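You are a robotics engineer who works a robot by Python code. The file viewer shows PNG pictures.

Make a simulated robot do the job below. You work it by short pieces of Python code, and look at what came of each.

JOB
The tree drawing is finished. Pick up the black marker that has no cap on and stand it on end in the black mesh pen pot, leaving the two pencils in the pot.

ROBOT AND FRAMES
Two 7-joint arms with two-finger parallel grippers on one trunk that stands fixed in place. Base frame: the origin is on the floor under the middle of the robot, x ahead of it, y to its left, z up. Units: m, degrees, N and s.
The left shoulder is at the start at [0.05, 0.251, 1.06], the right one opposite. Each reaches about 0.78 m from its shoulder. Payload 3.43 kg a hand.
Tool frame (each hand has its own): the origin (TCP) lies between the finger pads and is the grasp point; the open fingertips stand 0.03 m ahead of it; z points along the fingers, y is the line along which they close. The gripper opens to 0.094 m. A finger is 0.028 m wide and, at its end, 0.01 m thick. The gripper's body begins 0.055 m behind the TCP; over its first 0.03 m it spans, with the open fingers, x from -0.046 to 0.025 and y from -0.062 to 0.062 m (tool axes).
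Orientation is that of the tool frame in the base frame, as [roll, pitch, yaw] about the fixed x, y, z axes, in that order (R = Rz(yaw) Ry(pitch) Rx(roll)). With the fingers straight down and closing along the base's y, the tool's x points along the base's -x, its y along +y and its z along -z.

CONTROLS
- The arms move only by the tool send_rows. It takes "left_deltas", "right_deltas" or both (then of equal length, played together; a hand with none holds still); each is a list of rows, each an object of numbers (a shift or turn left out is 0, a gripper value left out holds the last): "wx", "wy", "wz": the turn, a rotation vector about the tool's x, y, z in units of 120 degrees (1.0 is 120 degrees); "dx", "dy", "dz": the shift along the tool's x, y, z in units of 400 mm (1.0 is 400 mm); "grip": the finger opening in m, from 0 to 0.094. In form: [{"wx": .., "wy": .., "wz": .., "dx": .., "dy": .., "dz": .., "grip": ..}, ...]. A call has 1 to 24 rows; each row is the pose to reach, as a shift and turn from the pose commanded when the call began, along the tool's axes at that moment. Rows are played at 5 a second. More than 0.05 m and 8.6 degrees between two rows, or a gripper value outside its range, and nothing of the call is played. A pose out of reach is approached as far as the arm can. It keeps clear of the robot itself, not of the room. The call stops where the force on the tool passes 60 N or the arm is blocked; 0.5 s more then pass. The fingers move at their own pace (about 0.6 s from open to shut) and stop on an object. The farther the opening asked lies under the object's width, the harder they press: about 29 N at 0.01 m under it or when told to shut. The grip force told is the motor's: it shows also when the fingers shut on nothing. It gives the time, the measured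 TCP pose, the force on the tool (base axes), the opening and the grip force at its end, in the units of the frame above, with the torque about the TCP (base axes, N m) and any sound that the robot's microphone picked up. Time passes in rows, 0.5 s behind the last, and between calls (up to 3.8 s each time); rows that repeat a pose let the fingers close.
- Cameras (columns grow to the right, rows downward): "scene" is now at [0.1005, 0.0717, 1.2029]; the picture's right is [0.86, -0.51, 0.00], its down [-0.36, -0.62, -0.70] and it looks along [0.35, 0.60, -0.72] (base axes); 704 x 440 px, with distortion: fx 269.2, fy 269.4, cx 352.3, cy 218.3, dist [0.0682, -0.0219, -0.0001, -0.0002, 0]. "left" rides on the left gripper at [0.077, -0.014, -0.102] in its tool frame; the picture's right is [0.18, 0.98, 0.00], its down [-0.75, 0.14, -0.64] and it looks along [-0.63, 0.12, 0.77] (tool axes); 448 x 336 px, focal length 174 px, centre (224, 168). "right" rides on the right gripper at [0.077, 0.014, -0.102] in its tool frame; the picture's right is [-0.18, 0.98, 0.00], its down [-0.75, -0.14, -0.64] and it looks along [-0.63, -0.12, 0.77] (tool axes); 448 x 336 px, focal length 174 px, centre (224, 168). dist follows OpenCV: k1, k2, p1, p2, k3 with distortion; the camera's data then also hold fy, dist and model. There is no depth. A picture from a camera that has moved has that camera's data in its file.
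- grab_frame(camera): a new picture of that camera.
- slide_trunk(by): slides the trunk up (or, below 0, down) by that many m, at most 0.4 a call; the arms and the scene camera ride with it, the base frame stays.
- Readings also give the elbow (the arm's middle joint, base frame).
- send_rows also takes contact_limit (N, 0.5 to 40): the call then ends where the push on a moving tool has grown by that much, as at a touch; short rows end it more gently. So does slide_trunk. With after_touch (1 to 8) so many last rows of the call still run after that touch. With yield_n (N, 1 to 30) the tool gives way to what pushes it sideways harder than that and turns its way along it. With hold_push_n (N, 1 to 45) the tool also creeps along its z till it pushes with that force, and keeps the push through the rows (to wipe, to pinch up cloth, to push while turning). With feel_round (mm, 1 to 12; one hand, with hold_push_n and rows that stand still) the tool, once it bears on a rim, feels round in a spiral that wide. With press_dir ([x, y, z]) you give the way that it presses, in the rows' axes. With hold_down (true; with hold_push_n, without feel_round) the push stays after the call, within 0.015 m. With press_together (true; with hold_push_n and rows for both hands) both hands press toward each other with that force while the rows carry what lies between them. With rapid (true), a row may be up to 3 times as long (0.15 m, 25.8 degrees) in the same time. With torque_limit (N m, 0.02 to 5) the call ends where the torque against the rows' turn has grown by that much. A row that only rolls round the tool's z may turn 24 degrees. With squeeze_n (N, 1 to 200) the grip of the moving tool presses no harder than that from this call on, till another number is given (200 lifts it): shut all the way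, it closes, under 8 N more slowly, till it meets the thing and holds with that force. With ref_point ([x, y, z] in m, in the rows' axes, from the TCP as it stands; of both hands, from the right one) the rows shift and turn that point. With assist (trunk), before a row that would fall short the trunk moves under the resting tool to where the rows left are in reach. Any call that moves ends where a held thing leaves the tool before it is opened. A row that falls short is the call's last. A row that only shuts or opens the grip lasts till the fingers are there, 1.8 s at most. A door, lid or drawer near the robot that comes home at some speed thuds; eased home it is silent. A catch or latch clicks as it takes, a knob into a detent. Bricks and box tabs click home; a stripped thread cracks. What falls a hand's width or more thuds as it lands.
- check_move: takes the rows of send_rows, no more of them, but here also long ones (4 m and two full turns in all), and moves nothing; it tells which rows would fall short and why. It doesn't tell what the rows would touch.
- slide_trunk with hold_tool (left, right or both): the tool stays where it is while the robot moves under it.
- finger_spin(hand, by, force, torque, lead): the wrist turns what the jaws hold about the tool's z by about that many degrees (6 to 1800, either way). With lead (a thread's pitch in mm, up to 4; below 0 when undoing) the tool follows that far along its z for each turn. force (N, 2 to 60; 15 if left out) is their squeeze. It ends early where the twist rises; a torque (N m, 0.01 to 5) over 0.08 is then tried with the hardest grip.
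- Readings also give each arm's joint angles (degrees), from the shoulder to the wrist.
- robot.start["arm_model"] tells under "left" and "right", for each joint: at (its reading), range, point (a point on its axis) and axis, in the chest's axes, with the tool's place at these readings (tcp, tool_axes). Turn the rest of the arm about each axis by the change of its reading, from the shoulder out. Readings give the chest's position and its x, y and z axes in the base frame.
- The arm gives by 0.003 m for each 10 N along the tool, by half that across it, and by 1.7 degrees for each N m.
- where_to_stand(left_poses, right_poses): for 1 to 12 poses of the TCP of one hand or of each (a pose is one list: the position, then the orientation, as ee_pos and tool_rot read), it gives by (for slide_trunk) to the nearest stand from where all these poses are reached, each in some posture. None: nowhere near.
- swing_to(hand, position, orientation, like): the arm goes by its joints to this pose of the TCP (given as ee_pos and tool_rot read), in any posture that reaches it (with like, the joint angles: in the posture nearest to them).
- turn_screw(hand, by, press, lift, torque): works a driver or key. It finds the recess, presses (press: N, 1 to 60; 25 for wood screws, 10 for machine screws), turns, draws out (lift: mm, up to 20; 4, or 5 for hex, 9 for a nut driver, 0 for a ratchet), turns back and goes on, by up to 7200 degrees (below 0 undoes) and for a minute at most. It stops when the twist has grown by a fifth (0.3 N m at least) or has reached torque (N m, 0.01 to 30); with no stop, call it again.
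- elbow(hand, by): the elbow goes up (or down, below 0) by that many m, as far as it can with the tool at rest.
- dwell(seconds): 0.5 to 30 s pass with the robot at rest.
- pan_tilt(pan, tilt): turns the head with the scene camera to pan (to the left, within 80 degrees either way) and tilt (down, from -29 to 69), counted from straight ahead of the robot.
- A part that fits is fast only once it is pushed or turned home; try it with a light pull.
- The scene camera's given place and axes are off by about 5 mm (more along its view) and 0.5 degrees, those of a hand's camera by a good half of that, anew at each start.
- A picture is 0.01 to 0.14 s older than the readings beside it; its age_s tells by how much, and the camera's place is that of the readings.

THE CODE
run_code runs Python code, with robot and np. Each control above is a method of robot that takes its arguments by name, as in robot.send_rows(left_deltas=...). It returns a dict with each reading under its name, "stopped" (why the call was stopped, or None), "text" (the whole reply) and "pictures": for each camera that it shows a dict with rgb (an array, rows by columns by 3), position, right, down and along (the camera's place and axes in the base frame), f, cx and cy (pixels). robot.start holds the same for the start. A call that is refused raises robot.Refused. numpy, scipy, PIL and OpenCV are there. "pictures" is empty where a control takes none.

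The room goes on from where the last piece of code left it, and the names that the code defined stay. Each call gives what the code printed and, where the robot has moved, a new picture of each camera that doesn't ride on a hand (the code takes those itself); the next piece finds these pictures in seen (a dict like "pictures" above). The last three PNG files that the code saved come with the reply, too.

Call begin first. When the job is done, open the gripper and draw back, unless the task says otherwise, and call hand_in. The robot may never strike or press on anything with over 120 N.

Request:
begin()

```text
The code runs in /workdir/runs/start0.
clock: 0.0
left_ee_pos: [0.2635, 0.3714, 0.9736]
left_tool_rot: [180.0, 0.2, -179.8]
left_wrist_force: [-0.3, 0.4, 0.5]
left_moment: [-0.02, 0.02, -0.03]
left_gripper_width: 0.0939
left_grip_force: 0.0
left_joint angles: [27.8, 107.5, -10.4, 133.8, 113.8, -92.0, 38.6]
left_elbow: [0.0248, 0.5375, 1.1441]
right_ee_pos: [0.4024, 0.0095, 0.9713]
right_tool_rot: [179.9, -0.1, 180.0]
right_wrist_force: [0.3, 0.7, 0.2]
right_moment: [-0.01, 0.01, 0.0]
right_gripper_width: 0.0937
right_grip_force: 0.1
right_joint angles: [101.7, 7.2, -84.6, 87.4, -78.6, 97.3, -98.6]
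right_elbow: [0.3433, -0.2666, 1.1212]
trunk travel left (down, up): [-0.275, 0.157]
chest position: [-0.0002, -0.0003, 1.0587]
chest axes: [[1.0, 0.0004, 0.0], [-0.0004, 1.0, 0.0], [0.0, 0.0, 1.0]]
head pan, tilt: [59.6, 45.8]
at 0 s; pictures: scene
```

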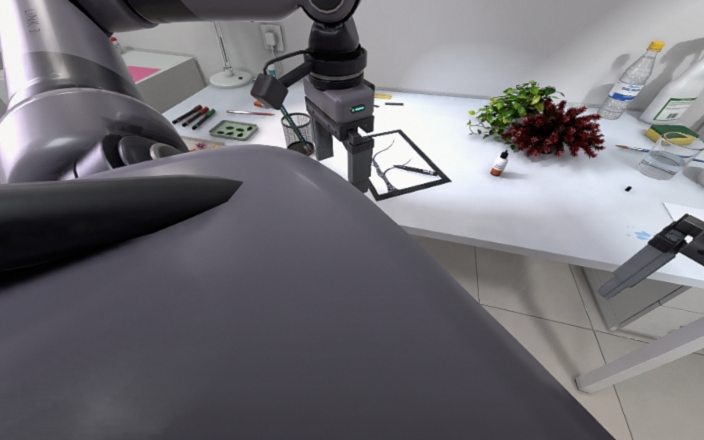

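```python
from PIL import Image
import cv2, json
print(robot.start.keys())
print(json.dumps(robot.start['arm_model'],default=str))
def save(p,name,sc=2):
    im=Image.fromarray(p['rgb']); im=im.resize((im.width*sc,im.height*sc),Image.LANCZOS); im.save(name)
P={}
for c in ['scene','left','right']:
    r=robot.grab_frame(camera=c); p=r['pictures'][c]; P[c]=p
    save(p,c+'.png'); print({k:v for k,v in p.items() if k!='rgb'})
```

```text
dict_keys(['stopped', 'text', 'clock', 'left_ee_pos', 'left_tool_rot', 'left_wrist_force', 'left_moment', 'left_gripper_width', 'left_grip_force', 'left_joint angles', 'left_elbow', 'right_ee_pos', 'right_tool_rot', 'right_wrist_force', 'right_moment', 'right_gripper_width', 'right_grip_force', 'right_joint angles', 'right_elbow', 'trunk travel left (down, up)', 'chest position', 'chest axes', 'head pan, tilt', 'pictures', 'arm_model'])
{"left": {"at": [27.8, 107.55, -10.45, 133.83, 113.84, -91.97, 38.55], "range": [[-66.0, 170.0], [-23.0, 147.0], [-147.0, 147.0], [2.0, 144.0], [-164.0, 164.0], [-115.0, 115.0], [-172.0, 172.0]], "point": [[0.05, 0.1867, 0.0], [0.05, 0.2511, 0.0], [0.0374, 0.3363, 0.0238], [0.0272, 0.536, 0.0855], [0.1105, 0.4933, 0.0969], [0.2638, 0.3717, 0.1039], [0.2639, 0.3717, 0.0489]], "axis": [[0.0, -1.0, 0.0], [0.8846, 0.0, 0.4664], [0.1406, -0.9535, -0.2667], [0.2769, 0.2965, -0.914], [-0.7832, 0.6208, -0.0359], [-0.6212, -0.7837, -0.0002], [-0.0012, 0.0008, 1.0]], "slides": [false, false, false, false, false, false, false], "tcp": [0.2641, 0.3716, -0.0861], "tool_axes": [[-1.0, -0.0026, -0.0012], [-0.0026, 1.0, -0.0008], [0.0012, -0.0008, -1.0]]}, "right": {"at": [101.72, 7.24, -84.56, 87.38, -78.6, 97.27, -98.59], "range": [[-66.0, 170.0], [-23.0, 147.0], [-147.0, 147.0], [2.0, 144.0], [-164.0, 164.0], [-115.0, 115.0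], [-172.0, 172.0]], "point": [[0.05, -0.1867, 0.0], [0.05, -0.2511, 0.0], [0.1367, -0.2624, 0.018], [0.3411, -0.2689, 0.0623], [0.3741, -0.1819, 0.078], [0.403, 0.0102, 0.103], [0.403, 0.0102, 0.048]], "axis": [[0.0, -1.0, 0.0], [0.2031, 0.0, -0.9791], [0.9714, -0.1259, 0.2015], [-0.2139, -0.0941, 0.9723], [0.1479, 0.9808, 0.1275], [-0.9888, 0.1491, 0.0001], [0.0, 0.0009, -1.0]], "slides": [false, false, false, false, false, false, false], "tcp": [0.4031, 0.0103, -0.087], "tool_axes": [[-1.0, -0.0003, 0.0], [-0.0003, 1.0, 0.0009], [0.0, 0.0009, -1.0]]}}
{'position': array([0.1005, 0.0717, 1.2029]), 'right': array([ 0.8623, -0.5064,  0.    ]), 'down': array([-0.3629, -0.6179, -0.6975]), 'along': array([ 0.3532,  0.6015, -0.7166]), 'f': 269.2, 'cx': 352.3, 'cy': 218.3, 'fy': 269.4, 'dist': array([ 0.0682, -0.0219, -0.0001, -0.0002,  0.    ]), 'model': 'radial', 'age_s': 0.096}
{'position': array([0.1862, 0.3563, 1.0732]), 'right': array([-1.870e-01,  9.824e-01, -9.000e-04]), 'down': array([0.7517, 0.1437, 0.6436]), 'along': array([ 0.6324,  0.1197, -0.7653]), 'f': 173.5, 'cx': 224.0, 'cy': 168.0, 'age_s': 0.093}
{'position': array([0.326 , 0.0239, 1.0734]), 'right': array([1.831e-01, 9.831e-01, 7.000e-04]), 'down': array([ 0.7532, -0.1407,  0.6425]), 'along': array([ 0.6317, -0.1171, -0.7663]), 'f': 173.5, 'cx': 224.0, 'cy': 168.0, 'age_s': 0.112}
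at 0 s; pictures: scene.png, left.png, right.png
```

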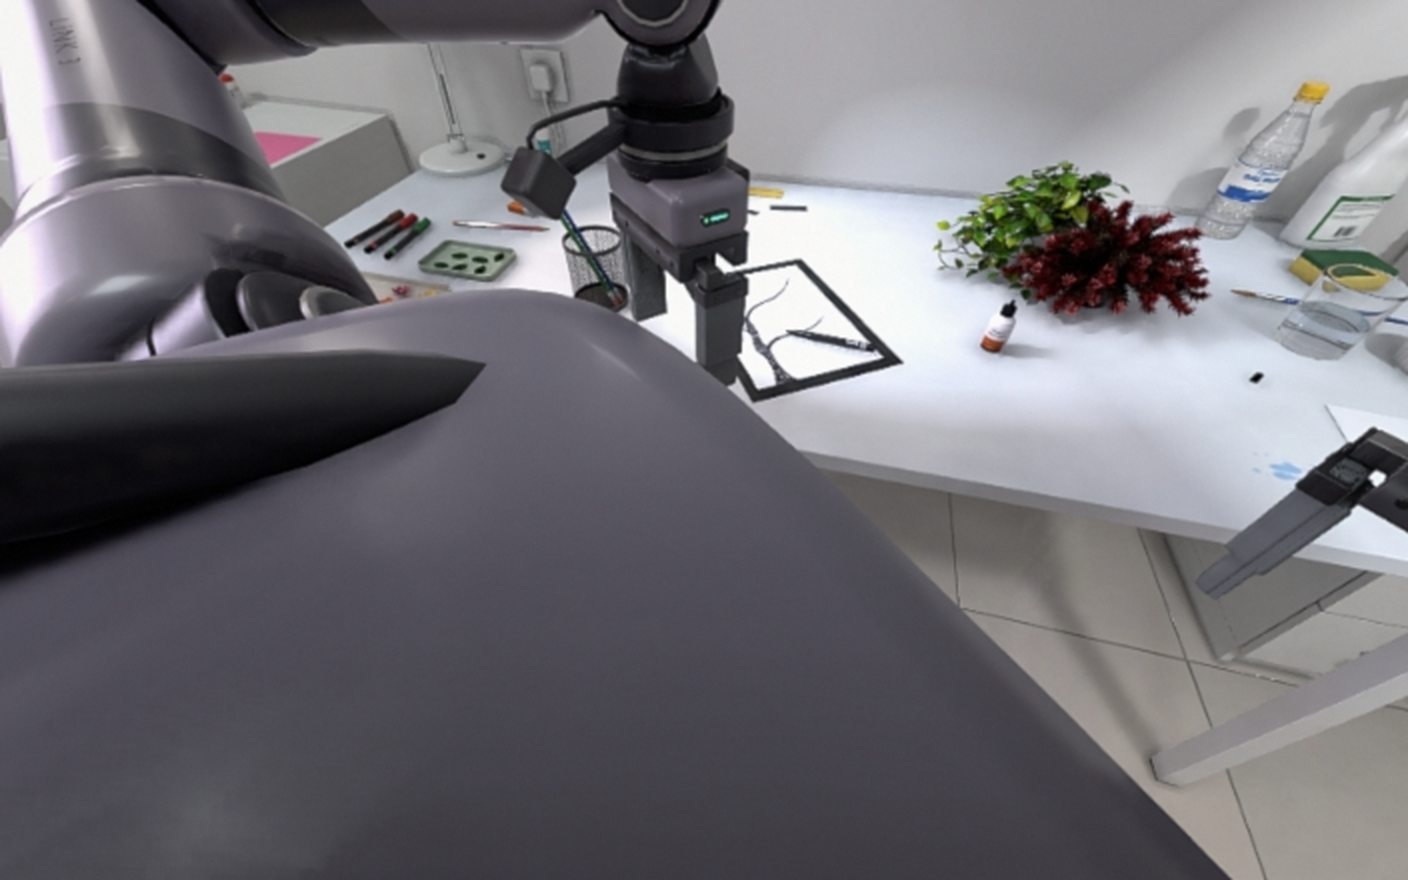

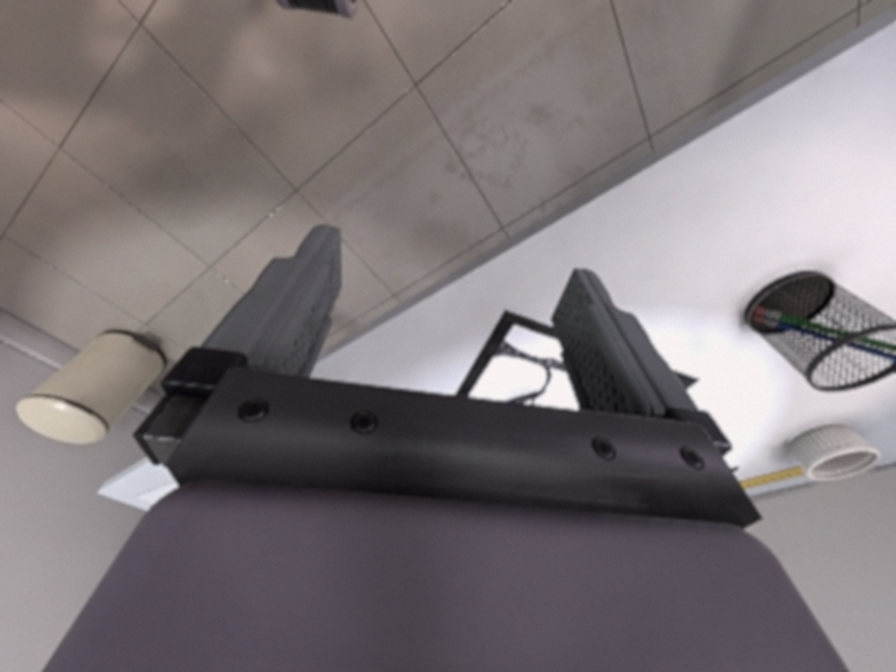

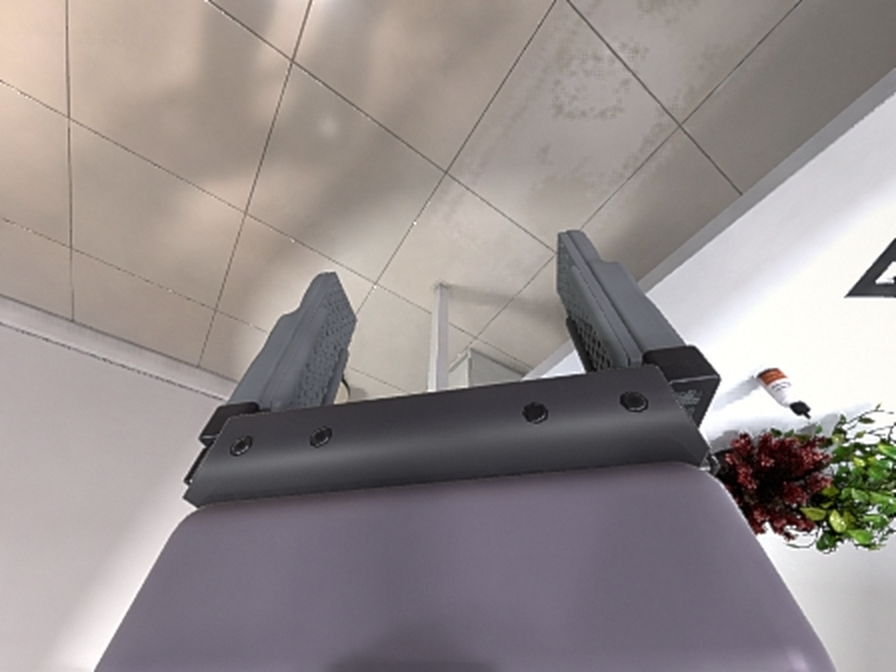

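```python
from scipy.spatial.transform import Rotation as Rot
def ray(p,u,v):
    if 'dist' in p and p.get('dist') is not None:
        K=np.array([[p['f'],0,p['cx']],[0,p.get('fy',p['f']),p['cy']],[0,0,1.]])
        x,y=cv2.undistortPoints(np.array([[[u,v]]],float),K,np.array(p['dist'],float))[0,0]
    else:
        x,y=(u-p['cx'])/p['f'],(v-p['cy'])/p['f']
    d=x*np.array(p['right'])+y*np.array(p['down'])+np.array(p['along'])
    return np.array(p['position']),d/np.linalg.norm(d)
def tri(*obs):
    A=np.zeros((3,3));b=np.zeros(3);rs=[]
    for p,u,v in obs:
        o,d=ray(p,u,v);M=np.eye(3)-np.outer(d,d);A+=M;b+=M@o;rs.append((o,M))
    x=np.linalg.solve(A,b)
    return x,[round(float(np.linalg.norm(M@(x-o))),4) for o,M in rs]
def onz(p,u,v,z):
    o,d=ray(p,u,v);return o+d*(z-o[2])/d[2]
def proj(p,X):
    d=np.array(X)-np.array(p['position']);c=np.array([d@p['right'],d@p['down'],d@p['along']])
    if p.get('dist') is not None:
        K=np.array([[p['f'],0,p['cx']],[0,p.get('fy',p['f']),p['cy']],[0,0,1.]])
        return cv2.projectPoints(c[None],np.zeros(3),np.zeros(3),K,np.array(p['dist'],float))[0][0,0]
    return np.array([p['cx']+p['f']*c[0]/c[2],p['cy']+p['f']*c[1]/c[2]])
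np.set_printoptions(precision=4,suppress=True)
print(tri((P['scene'],376,200.5),(P['left'],253,156)))
print(tri((P['scene'],451,181),(P['right'],423,148)))
print(tri((P['scene'],505,151),(P['right'],404,207)))
print('pot bottom',tri((P['scene'],301,148),(P['left'],395,151)))
print('pot top',tri((P['scene'],296,120),(P['left'],430,178)))
for z in [.72,.75]:
  for n,uv in dict(tip=(394,166),end=(436,173),cap=(628,189),dark=(394,104),edge1=(410,227),edge2=(690,280),back1=(380,90),back2=(470,97)).items(): print(z,n,onz(P['scene'],*uv,z))
```

```text
(array([0.3943, 0.4599, 0.7671]), [0.0005, 0.0005])
(array([0.6414, 0.4513, 0.7285]), [0.0043, 0.0043])
(array([0.7772, 0.419 , 0.796 ]), [0.0047, 0.0047])
pot bottom (array([0.3013, 0.6821, 0.8215]), [0.0014, 0.0014])
pot top (array([0.2632, 0.5711, 0.9526]), [0.0017, 0.0017])
0.72 tip [0.5624 0.6053 0.72  ]
0.72 end [0.6474 0.5128 0.72  ]
0.72 cap [1.0272 0.1987 0.72  ]
0.72 dark [0.8255 0.9625 0.72  ]
0.72 edge1 [0.444 0.381 0.72 ]
0.72 edge2 [ 0.8246 -0.0044  0.72  ]
0.72 back1 [0.8586 1.114  0.72  ]
0.72 back2 [1.1404 0.8465 0.72  ]
0.75 tip [0.5337 0.5722 0.75  ]
0.75 end [0.6134 0.4854 0.75  ]
0.75 cap [0.9696 0.1909 0.75  ]
0.75 dark [0.7804 0.9072 0.75  ]
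0.75 edge1 [0.4227 0.3618 0.75  ]
0.75 edge2 [0.7796 0.0004 0.75  ]
0.75 back1 [0.8115 1.0493 0.75  ]
0.75 back2 [1.0758 0.7984 0.75  ]
at 0 s; pictures: none, as the robot has not moved
```

```python
r=robot.pan_tilt(pan=55,tilt=10)
print(r['text'])
p=robot.grab_frame(camera='scene')['pictures']['scene'];P['up']=p;save(p,'scene.png')
```

```text
clock: 1.4
left_ee_pos: [0.2637, 0.3713, 0.9736]
left_tool_rot: [180.0, 0.2, -179.8]
left_wrist_force: [-0.1, -0.2, -0.8]
left_moment: [-0.02, -0.02, -0.02]
left_gripper_width: 0.0939
left_grip_force: 0.0
left_joint angles: [27.8, 107.5, -10.4, 133.8, 113.8, -92.0, 38.6]
left_elbow: [0.0248, 0.5375, 1.1441]
right_ee_pos: [0.4025, 0.0093, 0.9713]
right_tool_rot: [179.9, -0.1, 180.0]
right_wrist_force: [0.5, 0.6, 0.4]
right_moment: [0.0, 0.01, 0.0]
right_gripper_width: 0.0937
right_grip_force: 0.1
right_joint angles: [101.7, 7.2, -84.6, 87.4, -78.6, 97.3, -98.6]
right_elbow: [0.3433, -0.2666, 1.1212]
trunk travel left (down, up): [-0.275, 0.157]
chest position: [-0.0002, -0.0003, 1.0587]
chest axes: [[1.0, 0.0, 0.0], [0.0, 1.0, 0.0], [0.0, 0.0, 1.0]]
head pan, tilt: [55.0, 10.1]
at 1 s; pictures: scene, scene.png
```

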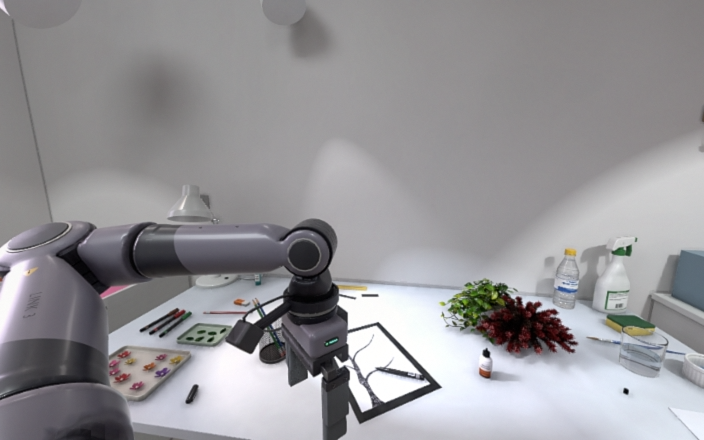

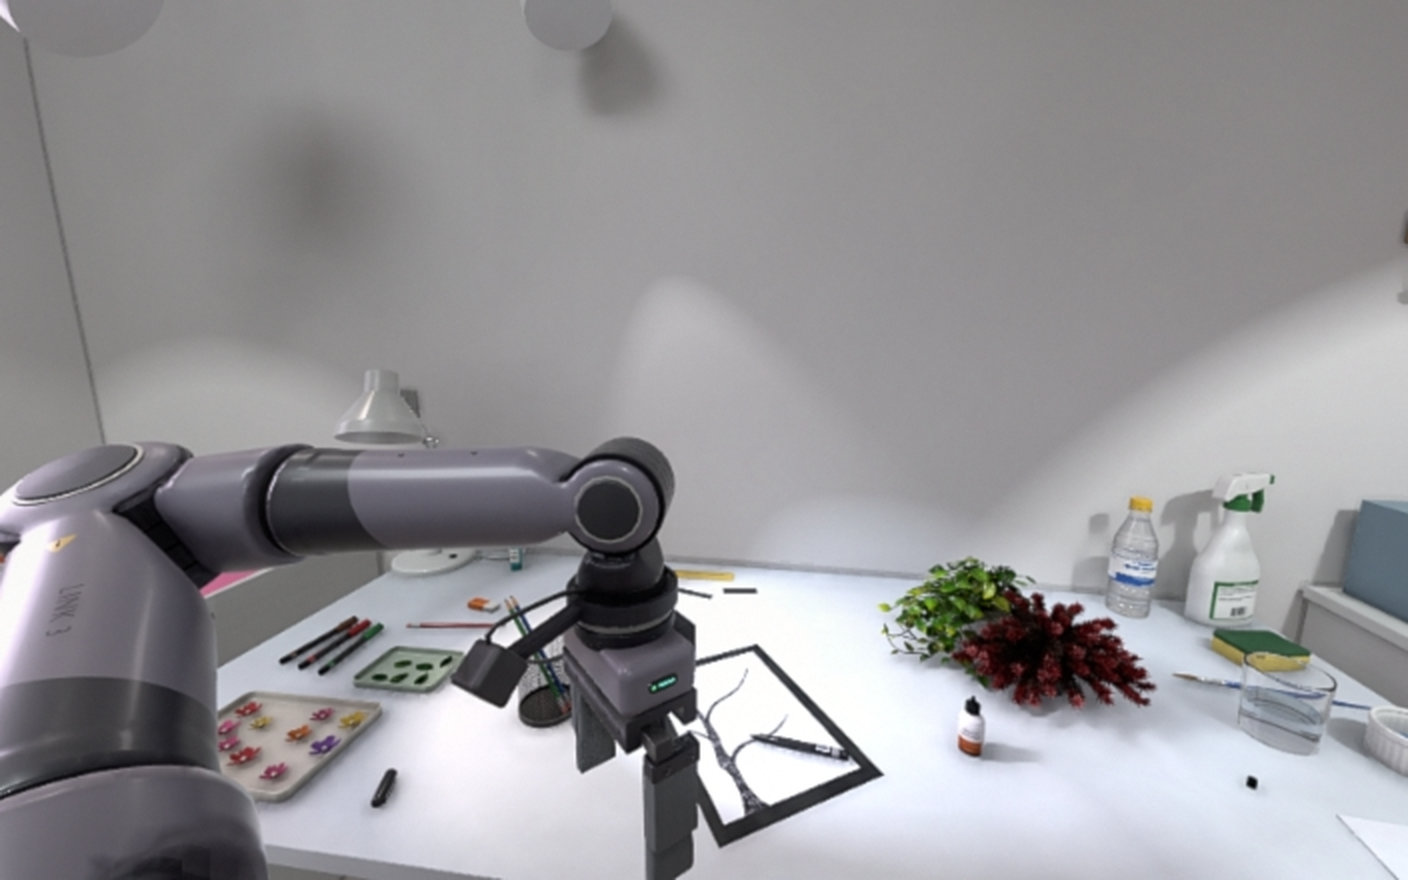

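```python
def pose(r,h='left'):
    return np.array(r[h+'_ee_pos'],float),Rot.from_euler('xyz',r[h+'_tool_rot'],degrees=True)
last=r
CMD={h:pose(r,h) for h in ['left','right']}
def mkrows(p0,R0,p1,R1,step=0.03,ang=6,grip=None,n=None):
    rv=(R0.inv()*R1).as_rotvec(degrees=True); d=R0.inv().apply(np.array(p1)-p0)
    if n is None: n=max(1,int(np.ceil(max(np.linalg.norm(d)/step,np.linalg.norm(rv)/ang))))
    rows=[]
    for i in range(1,n+1):
        s=i/n; row=dict(zip(['dx','dy','dz','wx','wy','wz'],[float(x) for x in list(d*s/0.4)+list(rv*s/120)]))
        if grip is not None: row['grip']=grip
        rows.append(row)
    return rows
def brief(r,h='left'):
    print({k.replace(h+'_',''):r[k] for k in r if k.startswith(h) or k in('stopped','chest position','clock')})
    for l in r['text'].split('\n'):
        if not l.startswith(('left_','right_','clock','trunk travel','chest','head pan')): print('  >',l)
def move(p1,R1=None,h='left',step=0.03,ang=6,grip=None,quiet=False,**kw):
    global last
    p0,R0=CMD[h]
    if R1 is None: R1=R0
    p1=np.array(p1,float)
    rv=(R0.inv()*R1).as_rotvec(degrees=True)
    n=max(1,int(np.ceil(max(np.linalg.norm(p1-p0)/step,np.linalg.norm(rv)/ang))))
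    k=int(np.ceil(n/24))
    for j in range(1,k+1):
        pa,Ra=CMD[h]
        pb=p0+(p1-p0)*j/k; Rb=R0*Rot.from_rotvec(rv*j/k,degrees=True)
        rows=mkrows(pa,Ra,pb,Rb,grip=grip,n=int(np.ceil(n/k)))
        last=robot.send_rows(**{h+'_deltas':rows},**kw)
        pm,Rm=pose(last,h)
        if last['stopped'] or np.linalg.norm(pm-pb)>0.006 or (Rm.inv()*Rb).magnitude()>0.05:
            CMD[h]=(pm,Rm); print('DEVIATION',pm-pb,np.degrees((Rm.inv()*Rb).magnitude())); break
        CMD[h]=(pb,Rb)
    if not quiet: brief(last,h)
    return last
def check(p1,R1=None,h='left',step=0.05,ang=8):
    p0,R0=CMD[h]
    if R1 is None: R1=R0
    rows=mkrows(p0,R0,p1,R1,n=8)
    print(robot.check_move(**{h+'_deltas':rows})['text'])
def grab(c,name=None,sc=2):
    p=robot.grab_frame(camera=c)['pictures'][c]
    if name: P[name]=p
    save(p,c+'.png',sc); return p
def down(yaw): # yaw 0 = start orientation
    return Rot.from_euler('xyz',[180,0,180+yaw],degrees=True)
check([0.46,0.46,1.0],down(0))
move([0.46,0.46,1.0],down(0))
grab('left','l1')
r=robot.pan_tilt(pan=55,tilt=30)
grab('scene','s1')
```

```text
every row is in reach
{'stopped': None, 'clock': 3.5, 'ee_pos': [0.4604, 0.4597, 0.9986], 'tool_rot': [-179.9, 0.0, -179.9], 'wrist_force': [0.0, -0.6, 0.5], 'moment': [0.02, 0.01, 0.05], 'gripper_width': 0.0939, 'grip_force': 0.1, 'joint angles': [-34.1, 128.6, 26.4, 78.7, 123.7, -83.8, 7.0], 'elbow': [0.1708, 0.4774, 1.2079], "left joints allow a turn about the tool's z of": [180.0, -180.0], 'chest position': [-0.0003, -0.0002, 1.0587]}
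  > left joints allow a turn about the tool's z of: [180.0, -180.0]
at 5 s; pictures: scene, left.png, scene.png
```

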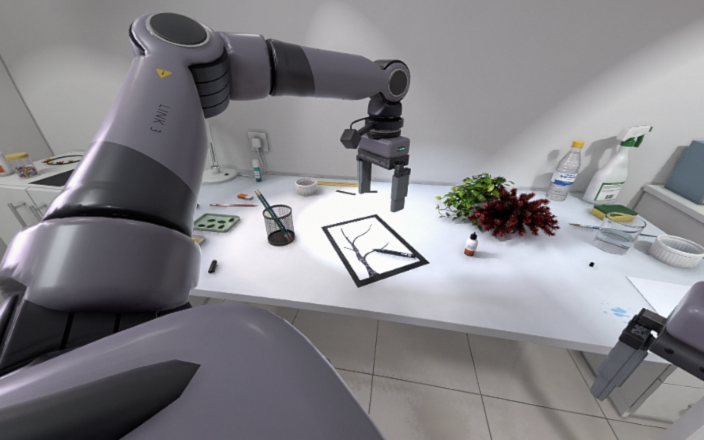

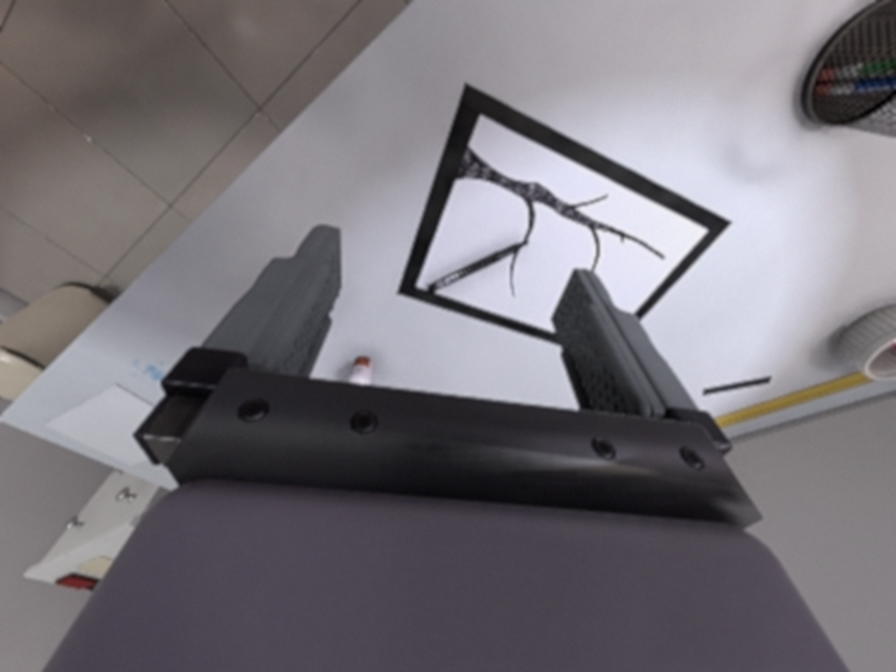

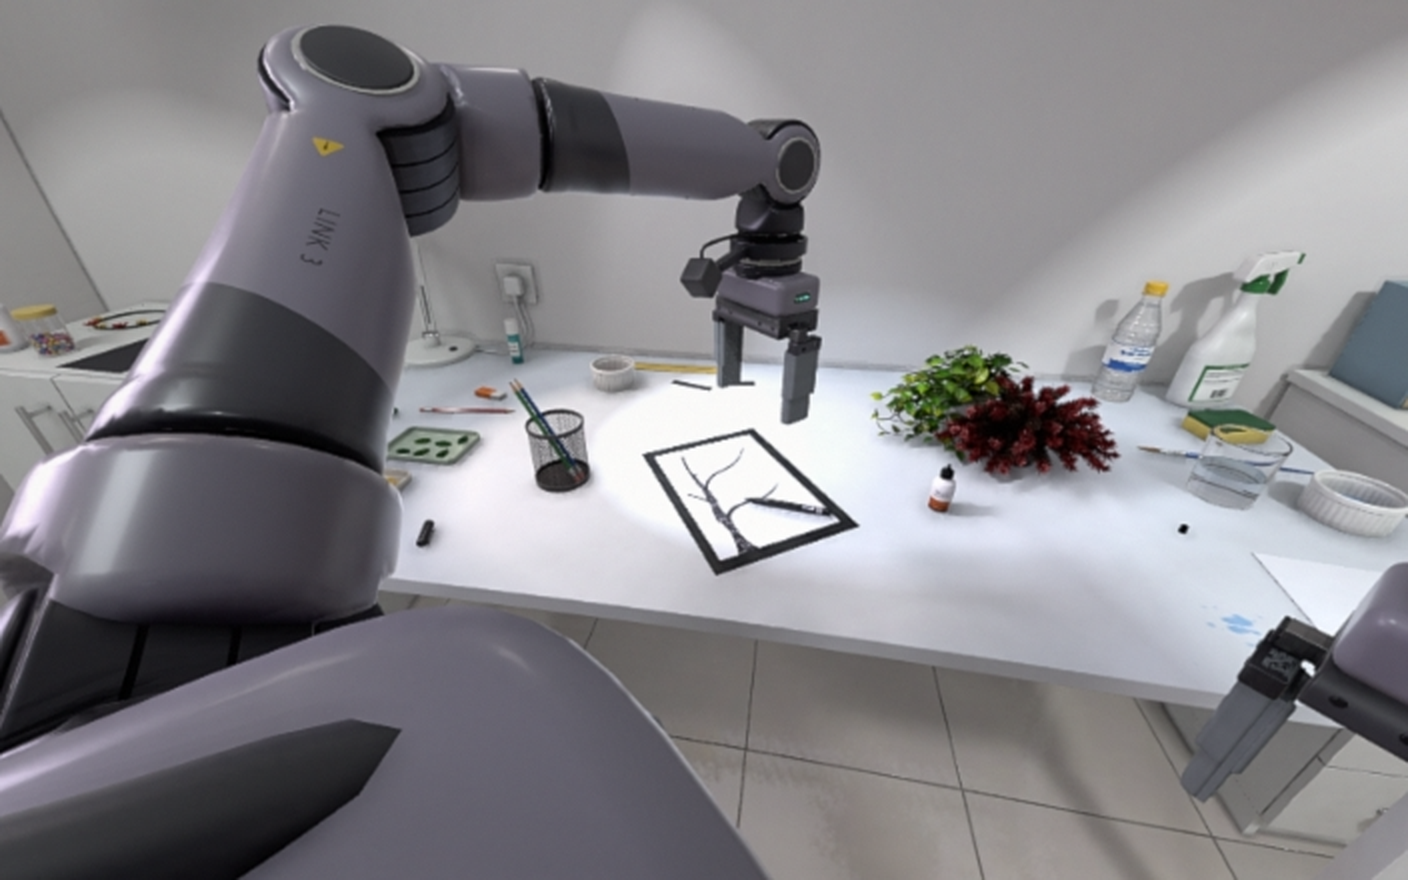

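```python
def crop(p,box,name,sc=6):
    im=Image.fromarray(p['rgb']).crop(box); im=im.resize((im.width*sc,im.height*sc),Image.BICUBIC); im.save(name)
s,l=P['s1'],P['l1']
for n,a,b in [('c1',(717,574),(466,83)),('c2',(859,525),(398,293)),('c3',(642,455),(731,222)),('tip',(748,499),(527,243)),('end',(831,513),(429,289))]:
    print(n,tri((s,a[0]/2,a[1]/2),(l,b[0]/2,b[1]/2)))
print(tri((P['left'],253,156),(l,233,41.5)))
crop(s,(310,200,440,300),'a.png',8)
crop(s,(230,175,320,260),'b.png',8)
crop(l,(190,90,300,170),'c.png',8)
```

```text
c1 (array([0.4008, 0.4621, 0.7601]), [0.0005, 0.0005])
c2 (array([0.6093, 0.4268, 0.7608]), [0.0012, 0.0012])
c3 (array([0.4612, 0.7512, 0.7585]), [0.0023, 0.0023])
tip (array([0.5196, 0.5517, 0.7664]), [0.0006, 0.0006])
end (array([0.5926, 0.4613, 0.7668]), [0.0003, 0.0003])
(array([0.4011, 0.4627, 0.7567]), [0.0008, 0.0008])
at 5 s; pictures: a.png, b.png, c.png
```

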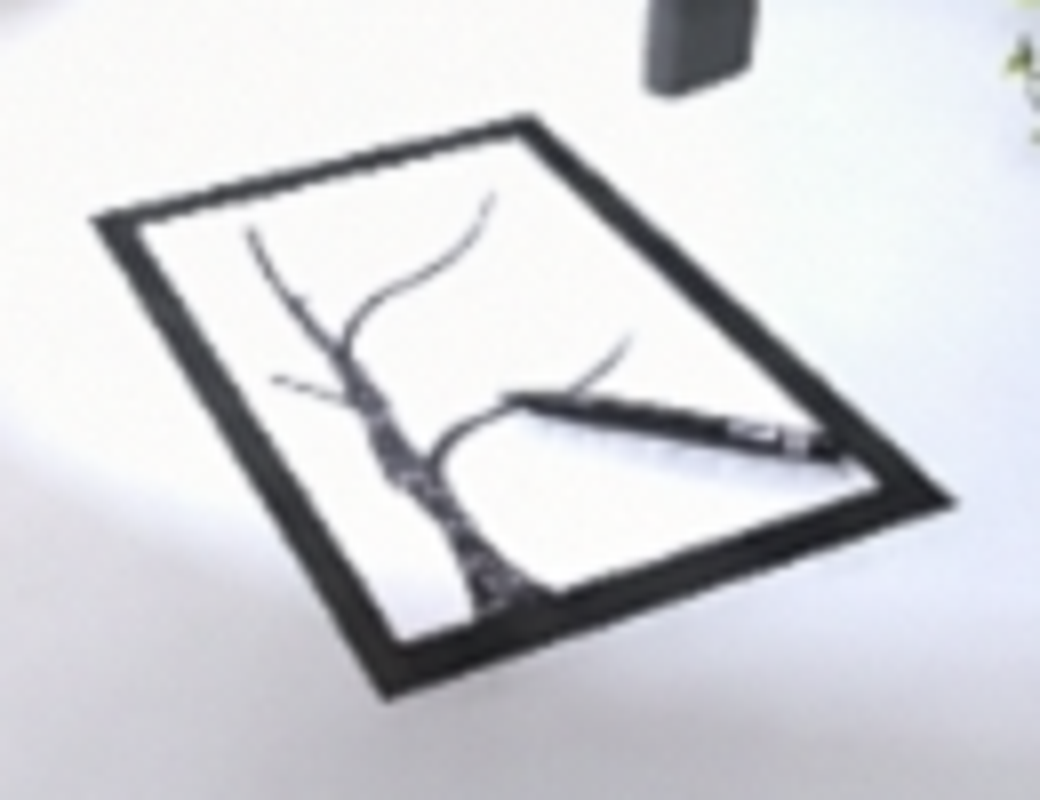

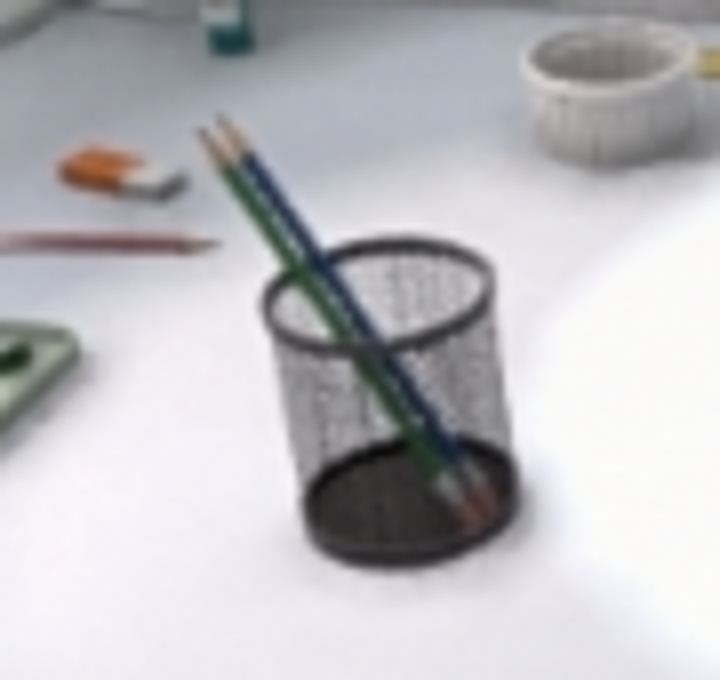

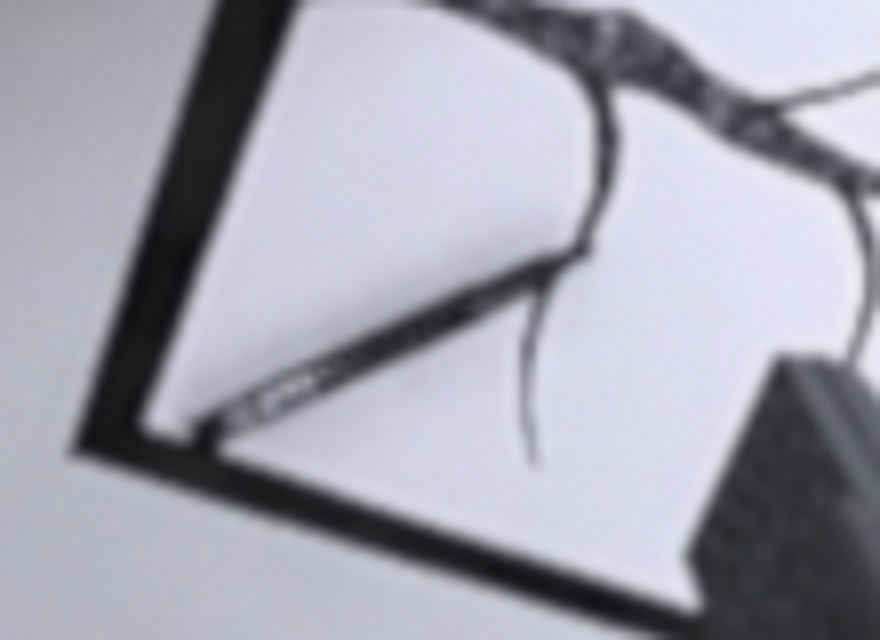

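```python
zt=0.759
pb=onz(s,281.3,237.5,zt+0.005);print(pb)
for z in [.84,.85,.86,.87]: print(z,onz(s,277.5,212,z),onz(s,230+265/8,175+310/8,z),onz(s,230+495/8,175+280/8,z))
check([0.33,0.66,1.04],down(50))
move([0.33,0.66,1.04],down(50))
grab('left','l2')
```

```text
[0.3288 0.7648 0.764 ]
0.84 [0.3367 0.7878 0.84  ] [0.2982 0.8015 0.84  ] [0.377  0.7752 0.84  ]
0.85 [0.3309 0.7694 0.85  ] [0.2934 0.7828 0.85  ] [0.3702 0.7572 0.85  ]
0.86 [0.3251 0.7511 0.86  ] [0.2886 0.7641 0.86  ] [0.3633 0.7391 0.86  ]
0.87 [0.3193 0.7327 0.87  ] [0.2838 0.7454 0.87  ] [0.3565 0.7211 0.87  ]
every row is in reach
{'stopped': None, 'clock': 6.9, 'ee_pos': [0.3281, 0.6595, 1.0398], 'tool_rot': [179.8, -0.1, -130.0], 'wrist_force': [-0.5, -0.5, -0.6], 'moment': [0.02, 0.01, -0.02], 'gripper_width': 0.0939, 'grip_force': 0.1, 'joint angles': [-4.9, 113.1, 3.9, 61.7, 111.0, -99.7, 25.2], 'elbow': [0.0794, 0.5261, 1.1771], "left joints allow a turn about the tool's z of": [200.0, -170.0], 'chest position': [-0.0007, 0.0003, 1.0596]}
  > left joints allow a turn about the tool's z of: [200.0, -170.0]
at 7 s; pictures: scene, left.png
```

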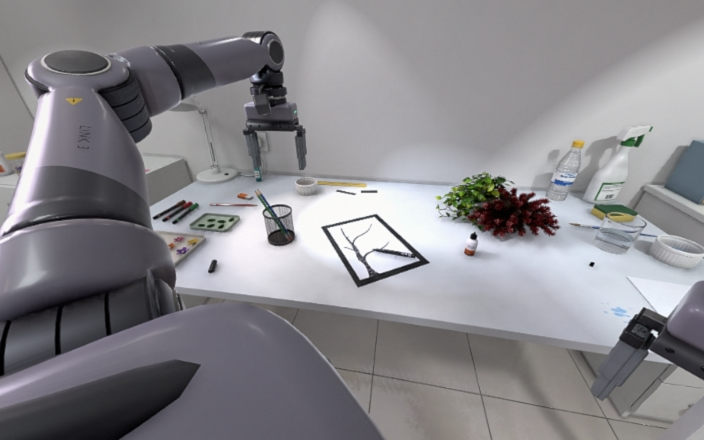

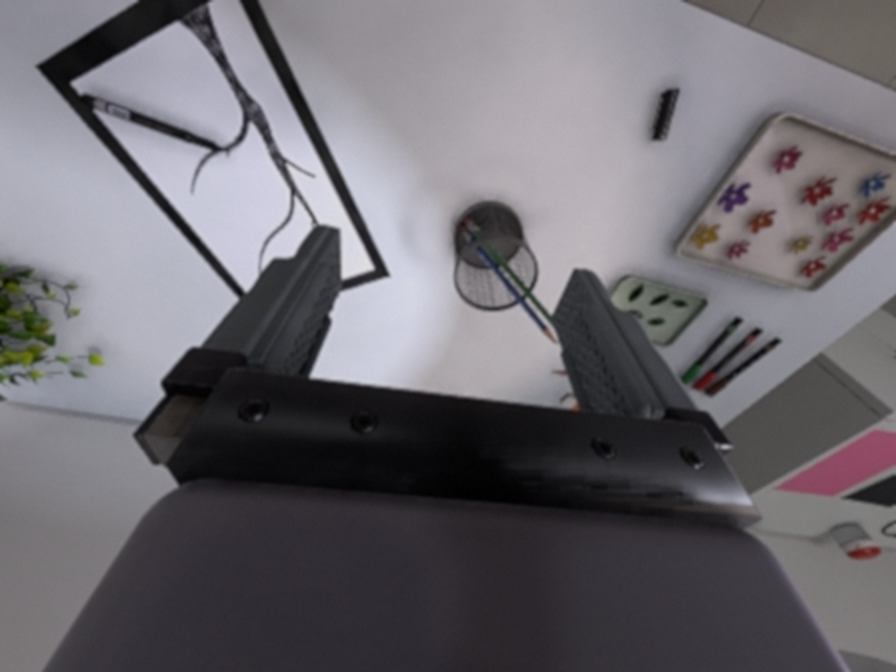

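```python
l2=P['l2']
print('pencil tip blue',tri((s,230+222/8,175+118/8),(l2,556/2,342/2)))
check([0.345,0.735,1.0],down(50))
move([0.345,0.735,1.0],down(50))
l3=grab('left','l3')
crop(l3,(190,50,330,170),'a.png',7)
crop(l2,(200,85,310,185),'b.png',8)
```

```text
pencil tip blue (array([0.3016, 0.811 , 0.9121]), [0.003, 0.003])
every row is in reach
{'stopped': None, 'clock': 8.0, 'ee_pos': [0.3444, 0.7329, 0.9995], 'tool_rot': [-180.0, -0.2, -130.1], 'wrist_force': [0.1, -0.7, -0.3], 'moment': [0.0, 0.0, -0.01], 'gripper_width': 0.0939, 'grip_force': 0.1, 'joint angles': [-44.9, 118.0, 18.4, 24.7, 124.8, -96.3, 1.9], 'elbow': [0.1678, 0.5111, 1.1514], "left joints allow a turn about the tool's z of": [170.0, -170.0], 'chest position': [-0.0009, 0.0004, 1.0596]}
  > left joints allow a turn about the tool's z of: [170.0, -170.0]
at 8 s; pictures: scene, left.png, a.png, b.png
```

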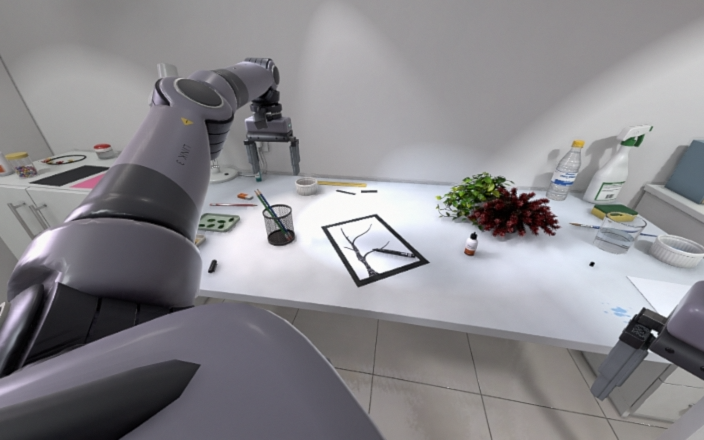

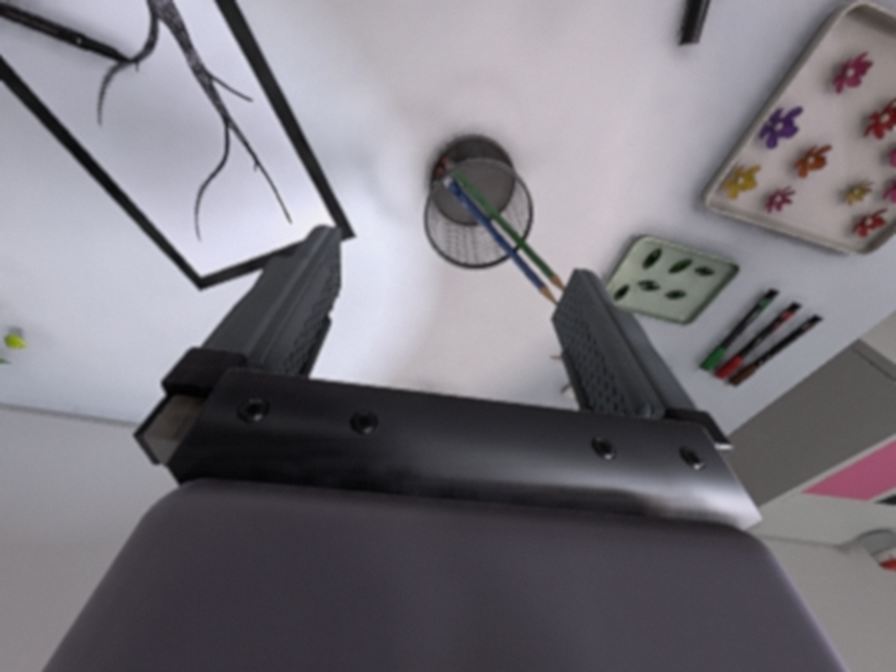

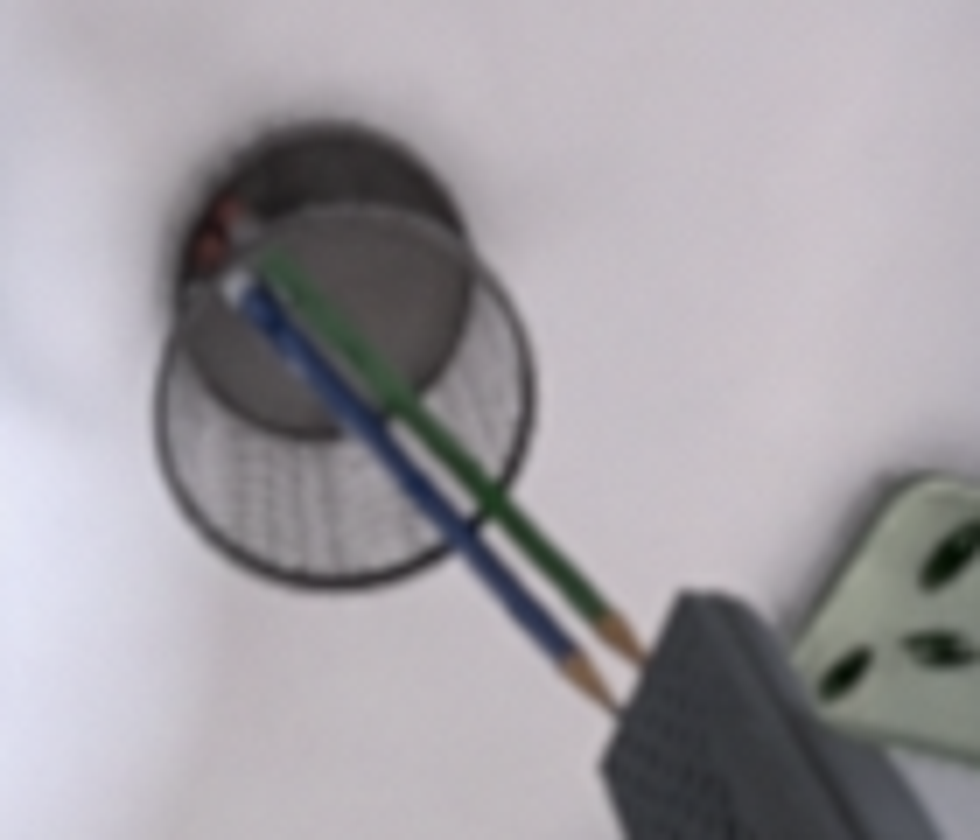

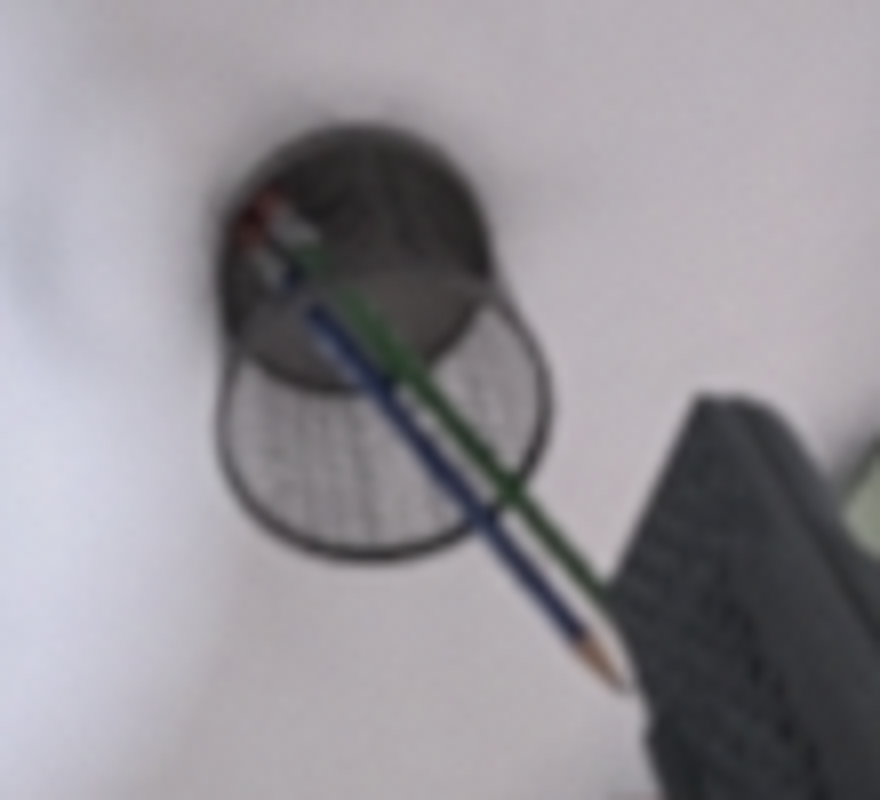

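```python
from scipy.optimize import least_squares
def C(pts,x0,y0,sc): return [(x0+u/sc,y0+v/sc) for u,v in pts]
rim={'l3':C([(160,410),(180,500),(250,565),(335,583),(420,563),(505,480),(530,390),(510,300),(440,225),(340,205),(240,240),(180,320)],190,50,7),
     'l2':C([(222,430),(250,505),(320,550),(380,556),(450,535),(525,475),(547,400),(520,325),(400,268)],200,85,8),
     's1':C([(268,310),(290,343),(345,352),(420,340),(475,308),(490,275),(460,250),(405,243),(340,255),(290,280)],230,175,8)}
base={'l3':C([(330,122),(420,160),(472,260),(440,385),(315,440),(215,400),(178,300),(215,190)],190,50,7),
      'l2':C([(360,124),(450,165),(492,260),(450,355),(340,395),(250,360),(220,270),(260,170)],200,85,8)}
def res(x):
    out=[]
    for k,pts in rim.items():
        for u,v in pts:
            q=onz(P[k],u,v,x[2]); out.append((np.hypot(q[0]-x[0],q[1]-x[1])-x[3])*(0.4 if k=='s1' else 1))
    for k,pts in base.items():
        for u,v in pts:
            q=onz(P[k],u,v,zt+0.005); out.append(np.hypot(q[0]-x[0],q[1]-x[1])-x[4])
    return out
f=least_squares(res,[.33,.765,.855,.04,.04]);print(f.x,np.std(f.fun))
pot=f.x
print('blue tip',tri((l2,200+630/8,85+692/8),(l3,190+622/7,50+715/7),(s,230+222/8,175+118/8)))
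print('blue eraser',tri((l2,200+250/8,85+228/8),(l3,190+210/7,50+245/7),(s,230+488/8,175+505/8)))
print('green eraser',tri((l2,200+268/8,85+205/8),(l3,190+228/7,50+212/7),(s,230+470/8,175+520/8)))
print('green cone',tri((l3,190+605/7,50+622/7),(s,230+225/8,175+170/8)))
print('blue rim',onz(l3,190+462/7,50+535/7,pot[2]+.004),'green rim',onz(l3,190+495/7,50+500/7,pot[2]+.004))
print('corner',tri((l3,355/2,236/2),(l2,389/2,275/2),(l,731/2,111)))
print('corner',tri((l2,37/2,67/2),(l,199,146.5)))
```

```text
[0.3323 0.76   0.8524 0.0387 0.0396] 0.0016956083904855698
blue tip (array([0.3037, 0.8169, 0.9089]), [0.0021, 0.0031, 0.0037])
blue eraser (array([0.3501, 0.7338, 0.7708]), [0.0018, 0.0028, 0.0023])
green eraser (array([0.3423, 0.7304, 0.7693]), [0.0012, 0.0029, 0.0033])
green cone (array([0.2993, 0.8081, 0.8935]), [0.0038, 0.0038])
blue rim [0.3225 0.7948 0.8564] green rim [0.3131 0.7908 0.8564]
corner (array([0.4618, 0.7476, 0.7591]), [0.0015, 0.0023, 0.0008])
corner (array([0.6117, 0.4264, 0.7526]), [0.0016, 0.0016])
at 8 s; pictures: none, as the robot has not moved
```

```python
def frame(z,x):
    z=np.array(z,float);x=np.array(x,float);y=np.cross(z,x);return Rot.from_matrix(np.c_[x,y,z])
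def az(d): return np.array([np.cos(np.radians(d)),np.sin(np.radians(d)),0])
Z=np.array([0,0,1.])
def Rpick(a,th):
    t=np.radians(th); return frame(np.sin(t)*az(a)-np.cos(t)*Z, np.cos(t)*az(a)+np.sin(t)*Z)
def Rplace(a,th): # th = depression of tool z below the horizontal
    t=np.radians(th); return frame(np.cos(t)*az(a)-np.sin(t)*Z, -np.sin(t)*az(a)-np.cos(t)*Z)
def pl(p,R): return [float(v) for v in list(p)+list(R.as_euler('xyz',degrees=True))]
g=np.array([0.519,0.553,0.765])+0.03*az(-51.4)
for th in [30,40,45]:
    R=Rpick(-51.4,th); p=g-0.0045*Z-R.apply([-0.014,0,0.03])
    print(th,p,robot.where_to_stand(left_poses=[pl(p,R),pl(p+0.06*Z,R),pl(p+0.15*Z,R)])['text'])
for a in [25,45,60]:
    R=Rplace(a,45); p=np.array([0.353,0.77,0.86])-R.apply([-0.014,0,0.03])
    print(a,p,robot.where_to_stand(left_poses=[pl(p,R),pl(p+0.13*Z,R)])['text'])
```

```text
30 [0.5359 0.5318 0.7935] by: None
40 [0.5324 0.5362 0.7925] by: None
45 [0.5307 0.5384 0.7916] by: None
25 [0.3248 0.7569 0.8713] by: 0.0
45 [0.331  0.748  0.8713] by: 0.0
60 [0.3374 0.7431 0.8713] by: 0.0
at 8 s; pictures: scene
```

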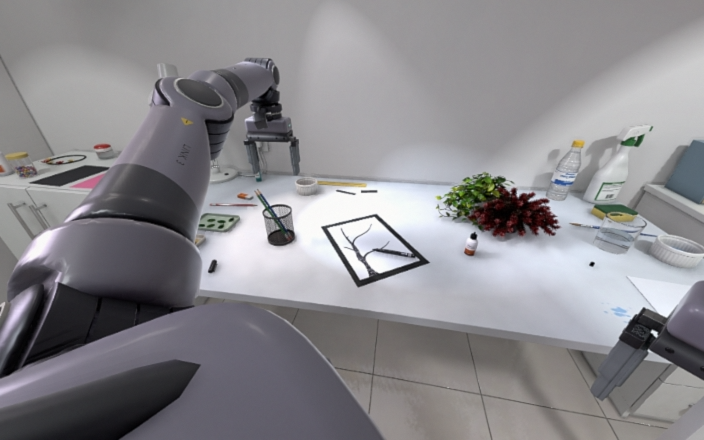

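```python
AM=robot.start['arm_model']['left']
at=np.array(AM['at']);rng=np.array(AM['range']);pts=np.array(AM['point']);axs=np.array(AM['axis'])
T0=np.array(AM['tcp']);R0m=np.array(AM['tool_axes']).T
def fk(q,cz=1.0587):
    R=np.eye(3);t=np.zeros(3);J=[]
    for i in range(7):
        J.append(R@pts[i]+t+[0,0,cz])
        Ri=Rot.from_rotvec(axs[i]/np.linalg.norm(axs[i])*np.radians(q[i]-at[i])).as_matrix()
        t=R@(pts[i]-Ri@pts[i])+t; R=R@Ri
    return R@T0+t+[0,0,cz],Rot.from_matrix(R@R0m),np.array(J)
print(fk(last['left_joint angles'],1.0596)[0],last['left_ee_pos'])
def ik(p,R,cz,q0,w=1e-5):
    def f(q):
        a,b,_=fk(q,cz);return np.r_[a-p,0.2*(b*R.inv()).as_rotvec(),w*(q-q0)]
    o=least_squares(f,np.clip(q0,rng[:,0]+3,rng[:,1]-3),bounds=(rng[:,0]+2,rng[:,1]-2),x_scale=50)
    return o.x,np.linalg.norm(o.fun[:6])
q0=np.array(last['left_joint angles'])
for th in [0,15,30,45]:
    R=Rpick(-51.4,th); p=g-0.0045*Z-R.apply([-0.014,0,0.03])
    print(th,robot.where_to_stand(left_poses=[pl(p,R)])['text'],robot.where_to_stand(left_poses=[pl(p+.05*Z,R)])['text'])
    for cz in [1.06,1.0,0.94]:
        q,e=ik(p,R,cz,q0);print('  ',cz,q.round(0),round(e,4),fk(q,cz)[2][3])
```

```text
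[0.3436 0.7336 1.0006] [0.3444, 0.7329, 0.9995]
0 by: None by: None
   1.06 [-64. 145.   3.  60. 159. -48. 110.] 0.0337 [0.2784 0.4211 1.1491]
   1.0 [-64. 145.   7.  50. 156. -62. 110.] 0.0124 [0.2792 0.4197 1.0897]
   0.94 [-64. 145.  15.  39. 151. -76. 110.] 0.0003 [0.2802 0.4177 1.0307]
15 by: -0.1 by: 0.0
   1.06 [-64. 135.  10.  60. 162. -47. 102.] 0.0273 [0.2495 0.4598 1.1354]
   1.0 [-64. 136.  14.  49. 162. -62. 101.] 0.006 [0.2545 0.4538 1.0781]
   0.94 [-61. 136.  20.  44. 155. -72. 104.] 0.0 [0.2488 0.4544 1.0301]
30 by: -0.1 by: 0.0
   1.06 [-64. 123.  20.  62. 162. -46.  95.] 0.034 [0.2092 0.497  1.1167]
   1.0 [-64. 124.  25.  53. 162. -59.  95.] 0.0112 [0.2157 0.4917 1.0606]
   0.94 [-61. 127.  26.  46. 161. -70.  97.] 0.0 [0.2209 0.4843 1.0135]
45 by: None by: None
   1.06 [-64. 112.  28.  67. 162. -44.  90.] 0.0529 [0.1673 0.5228 1.0975]
   1.0 [-64. 113.  33.  60. 162. -56.  91.] 0.0284 [0.1724 0.5201 1.0411]
   0.94 [-64. 116.  39.  51. 162. -67.  93.] 0.0092 [0.1837 0.5135 0.9878]
at 8 s; pictures: scene
```

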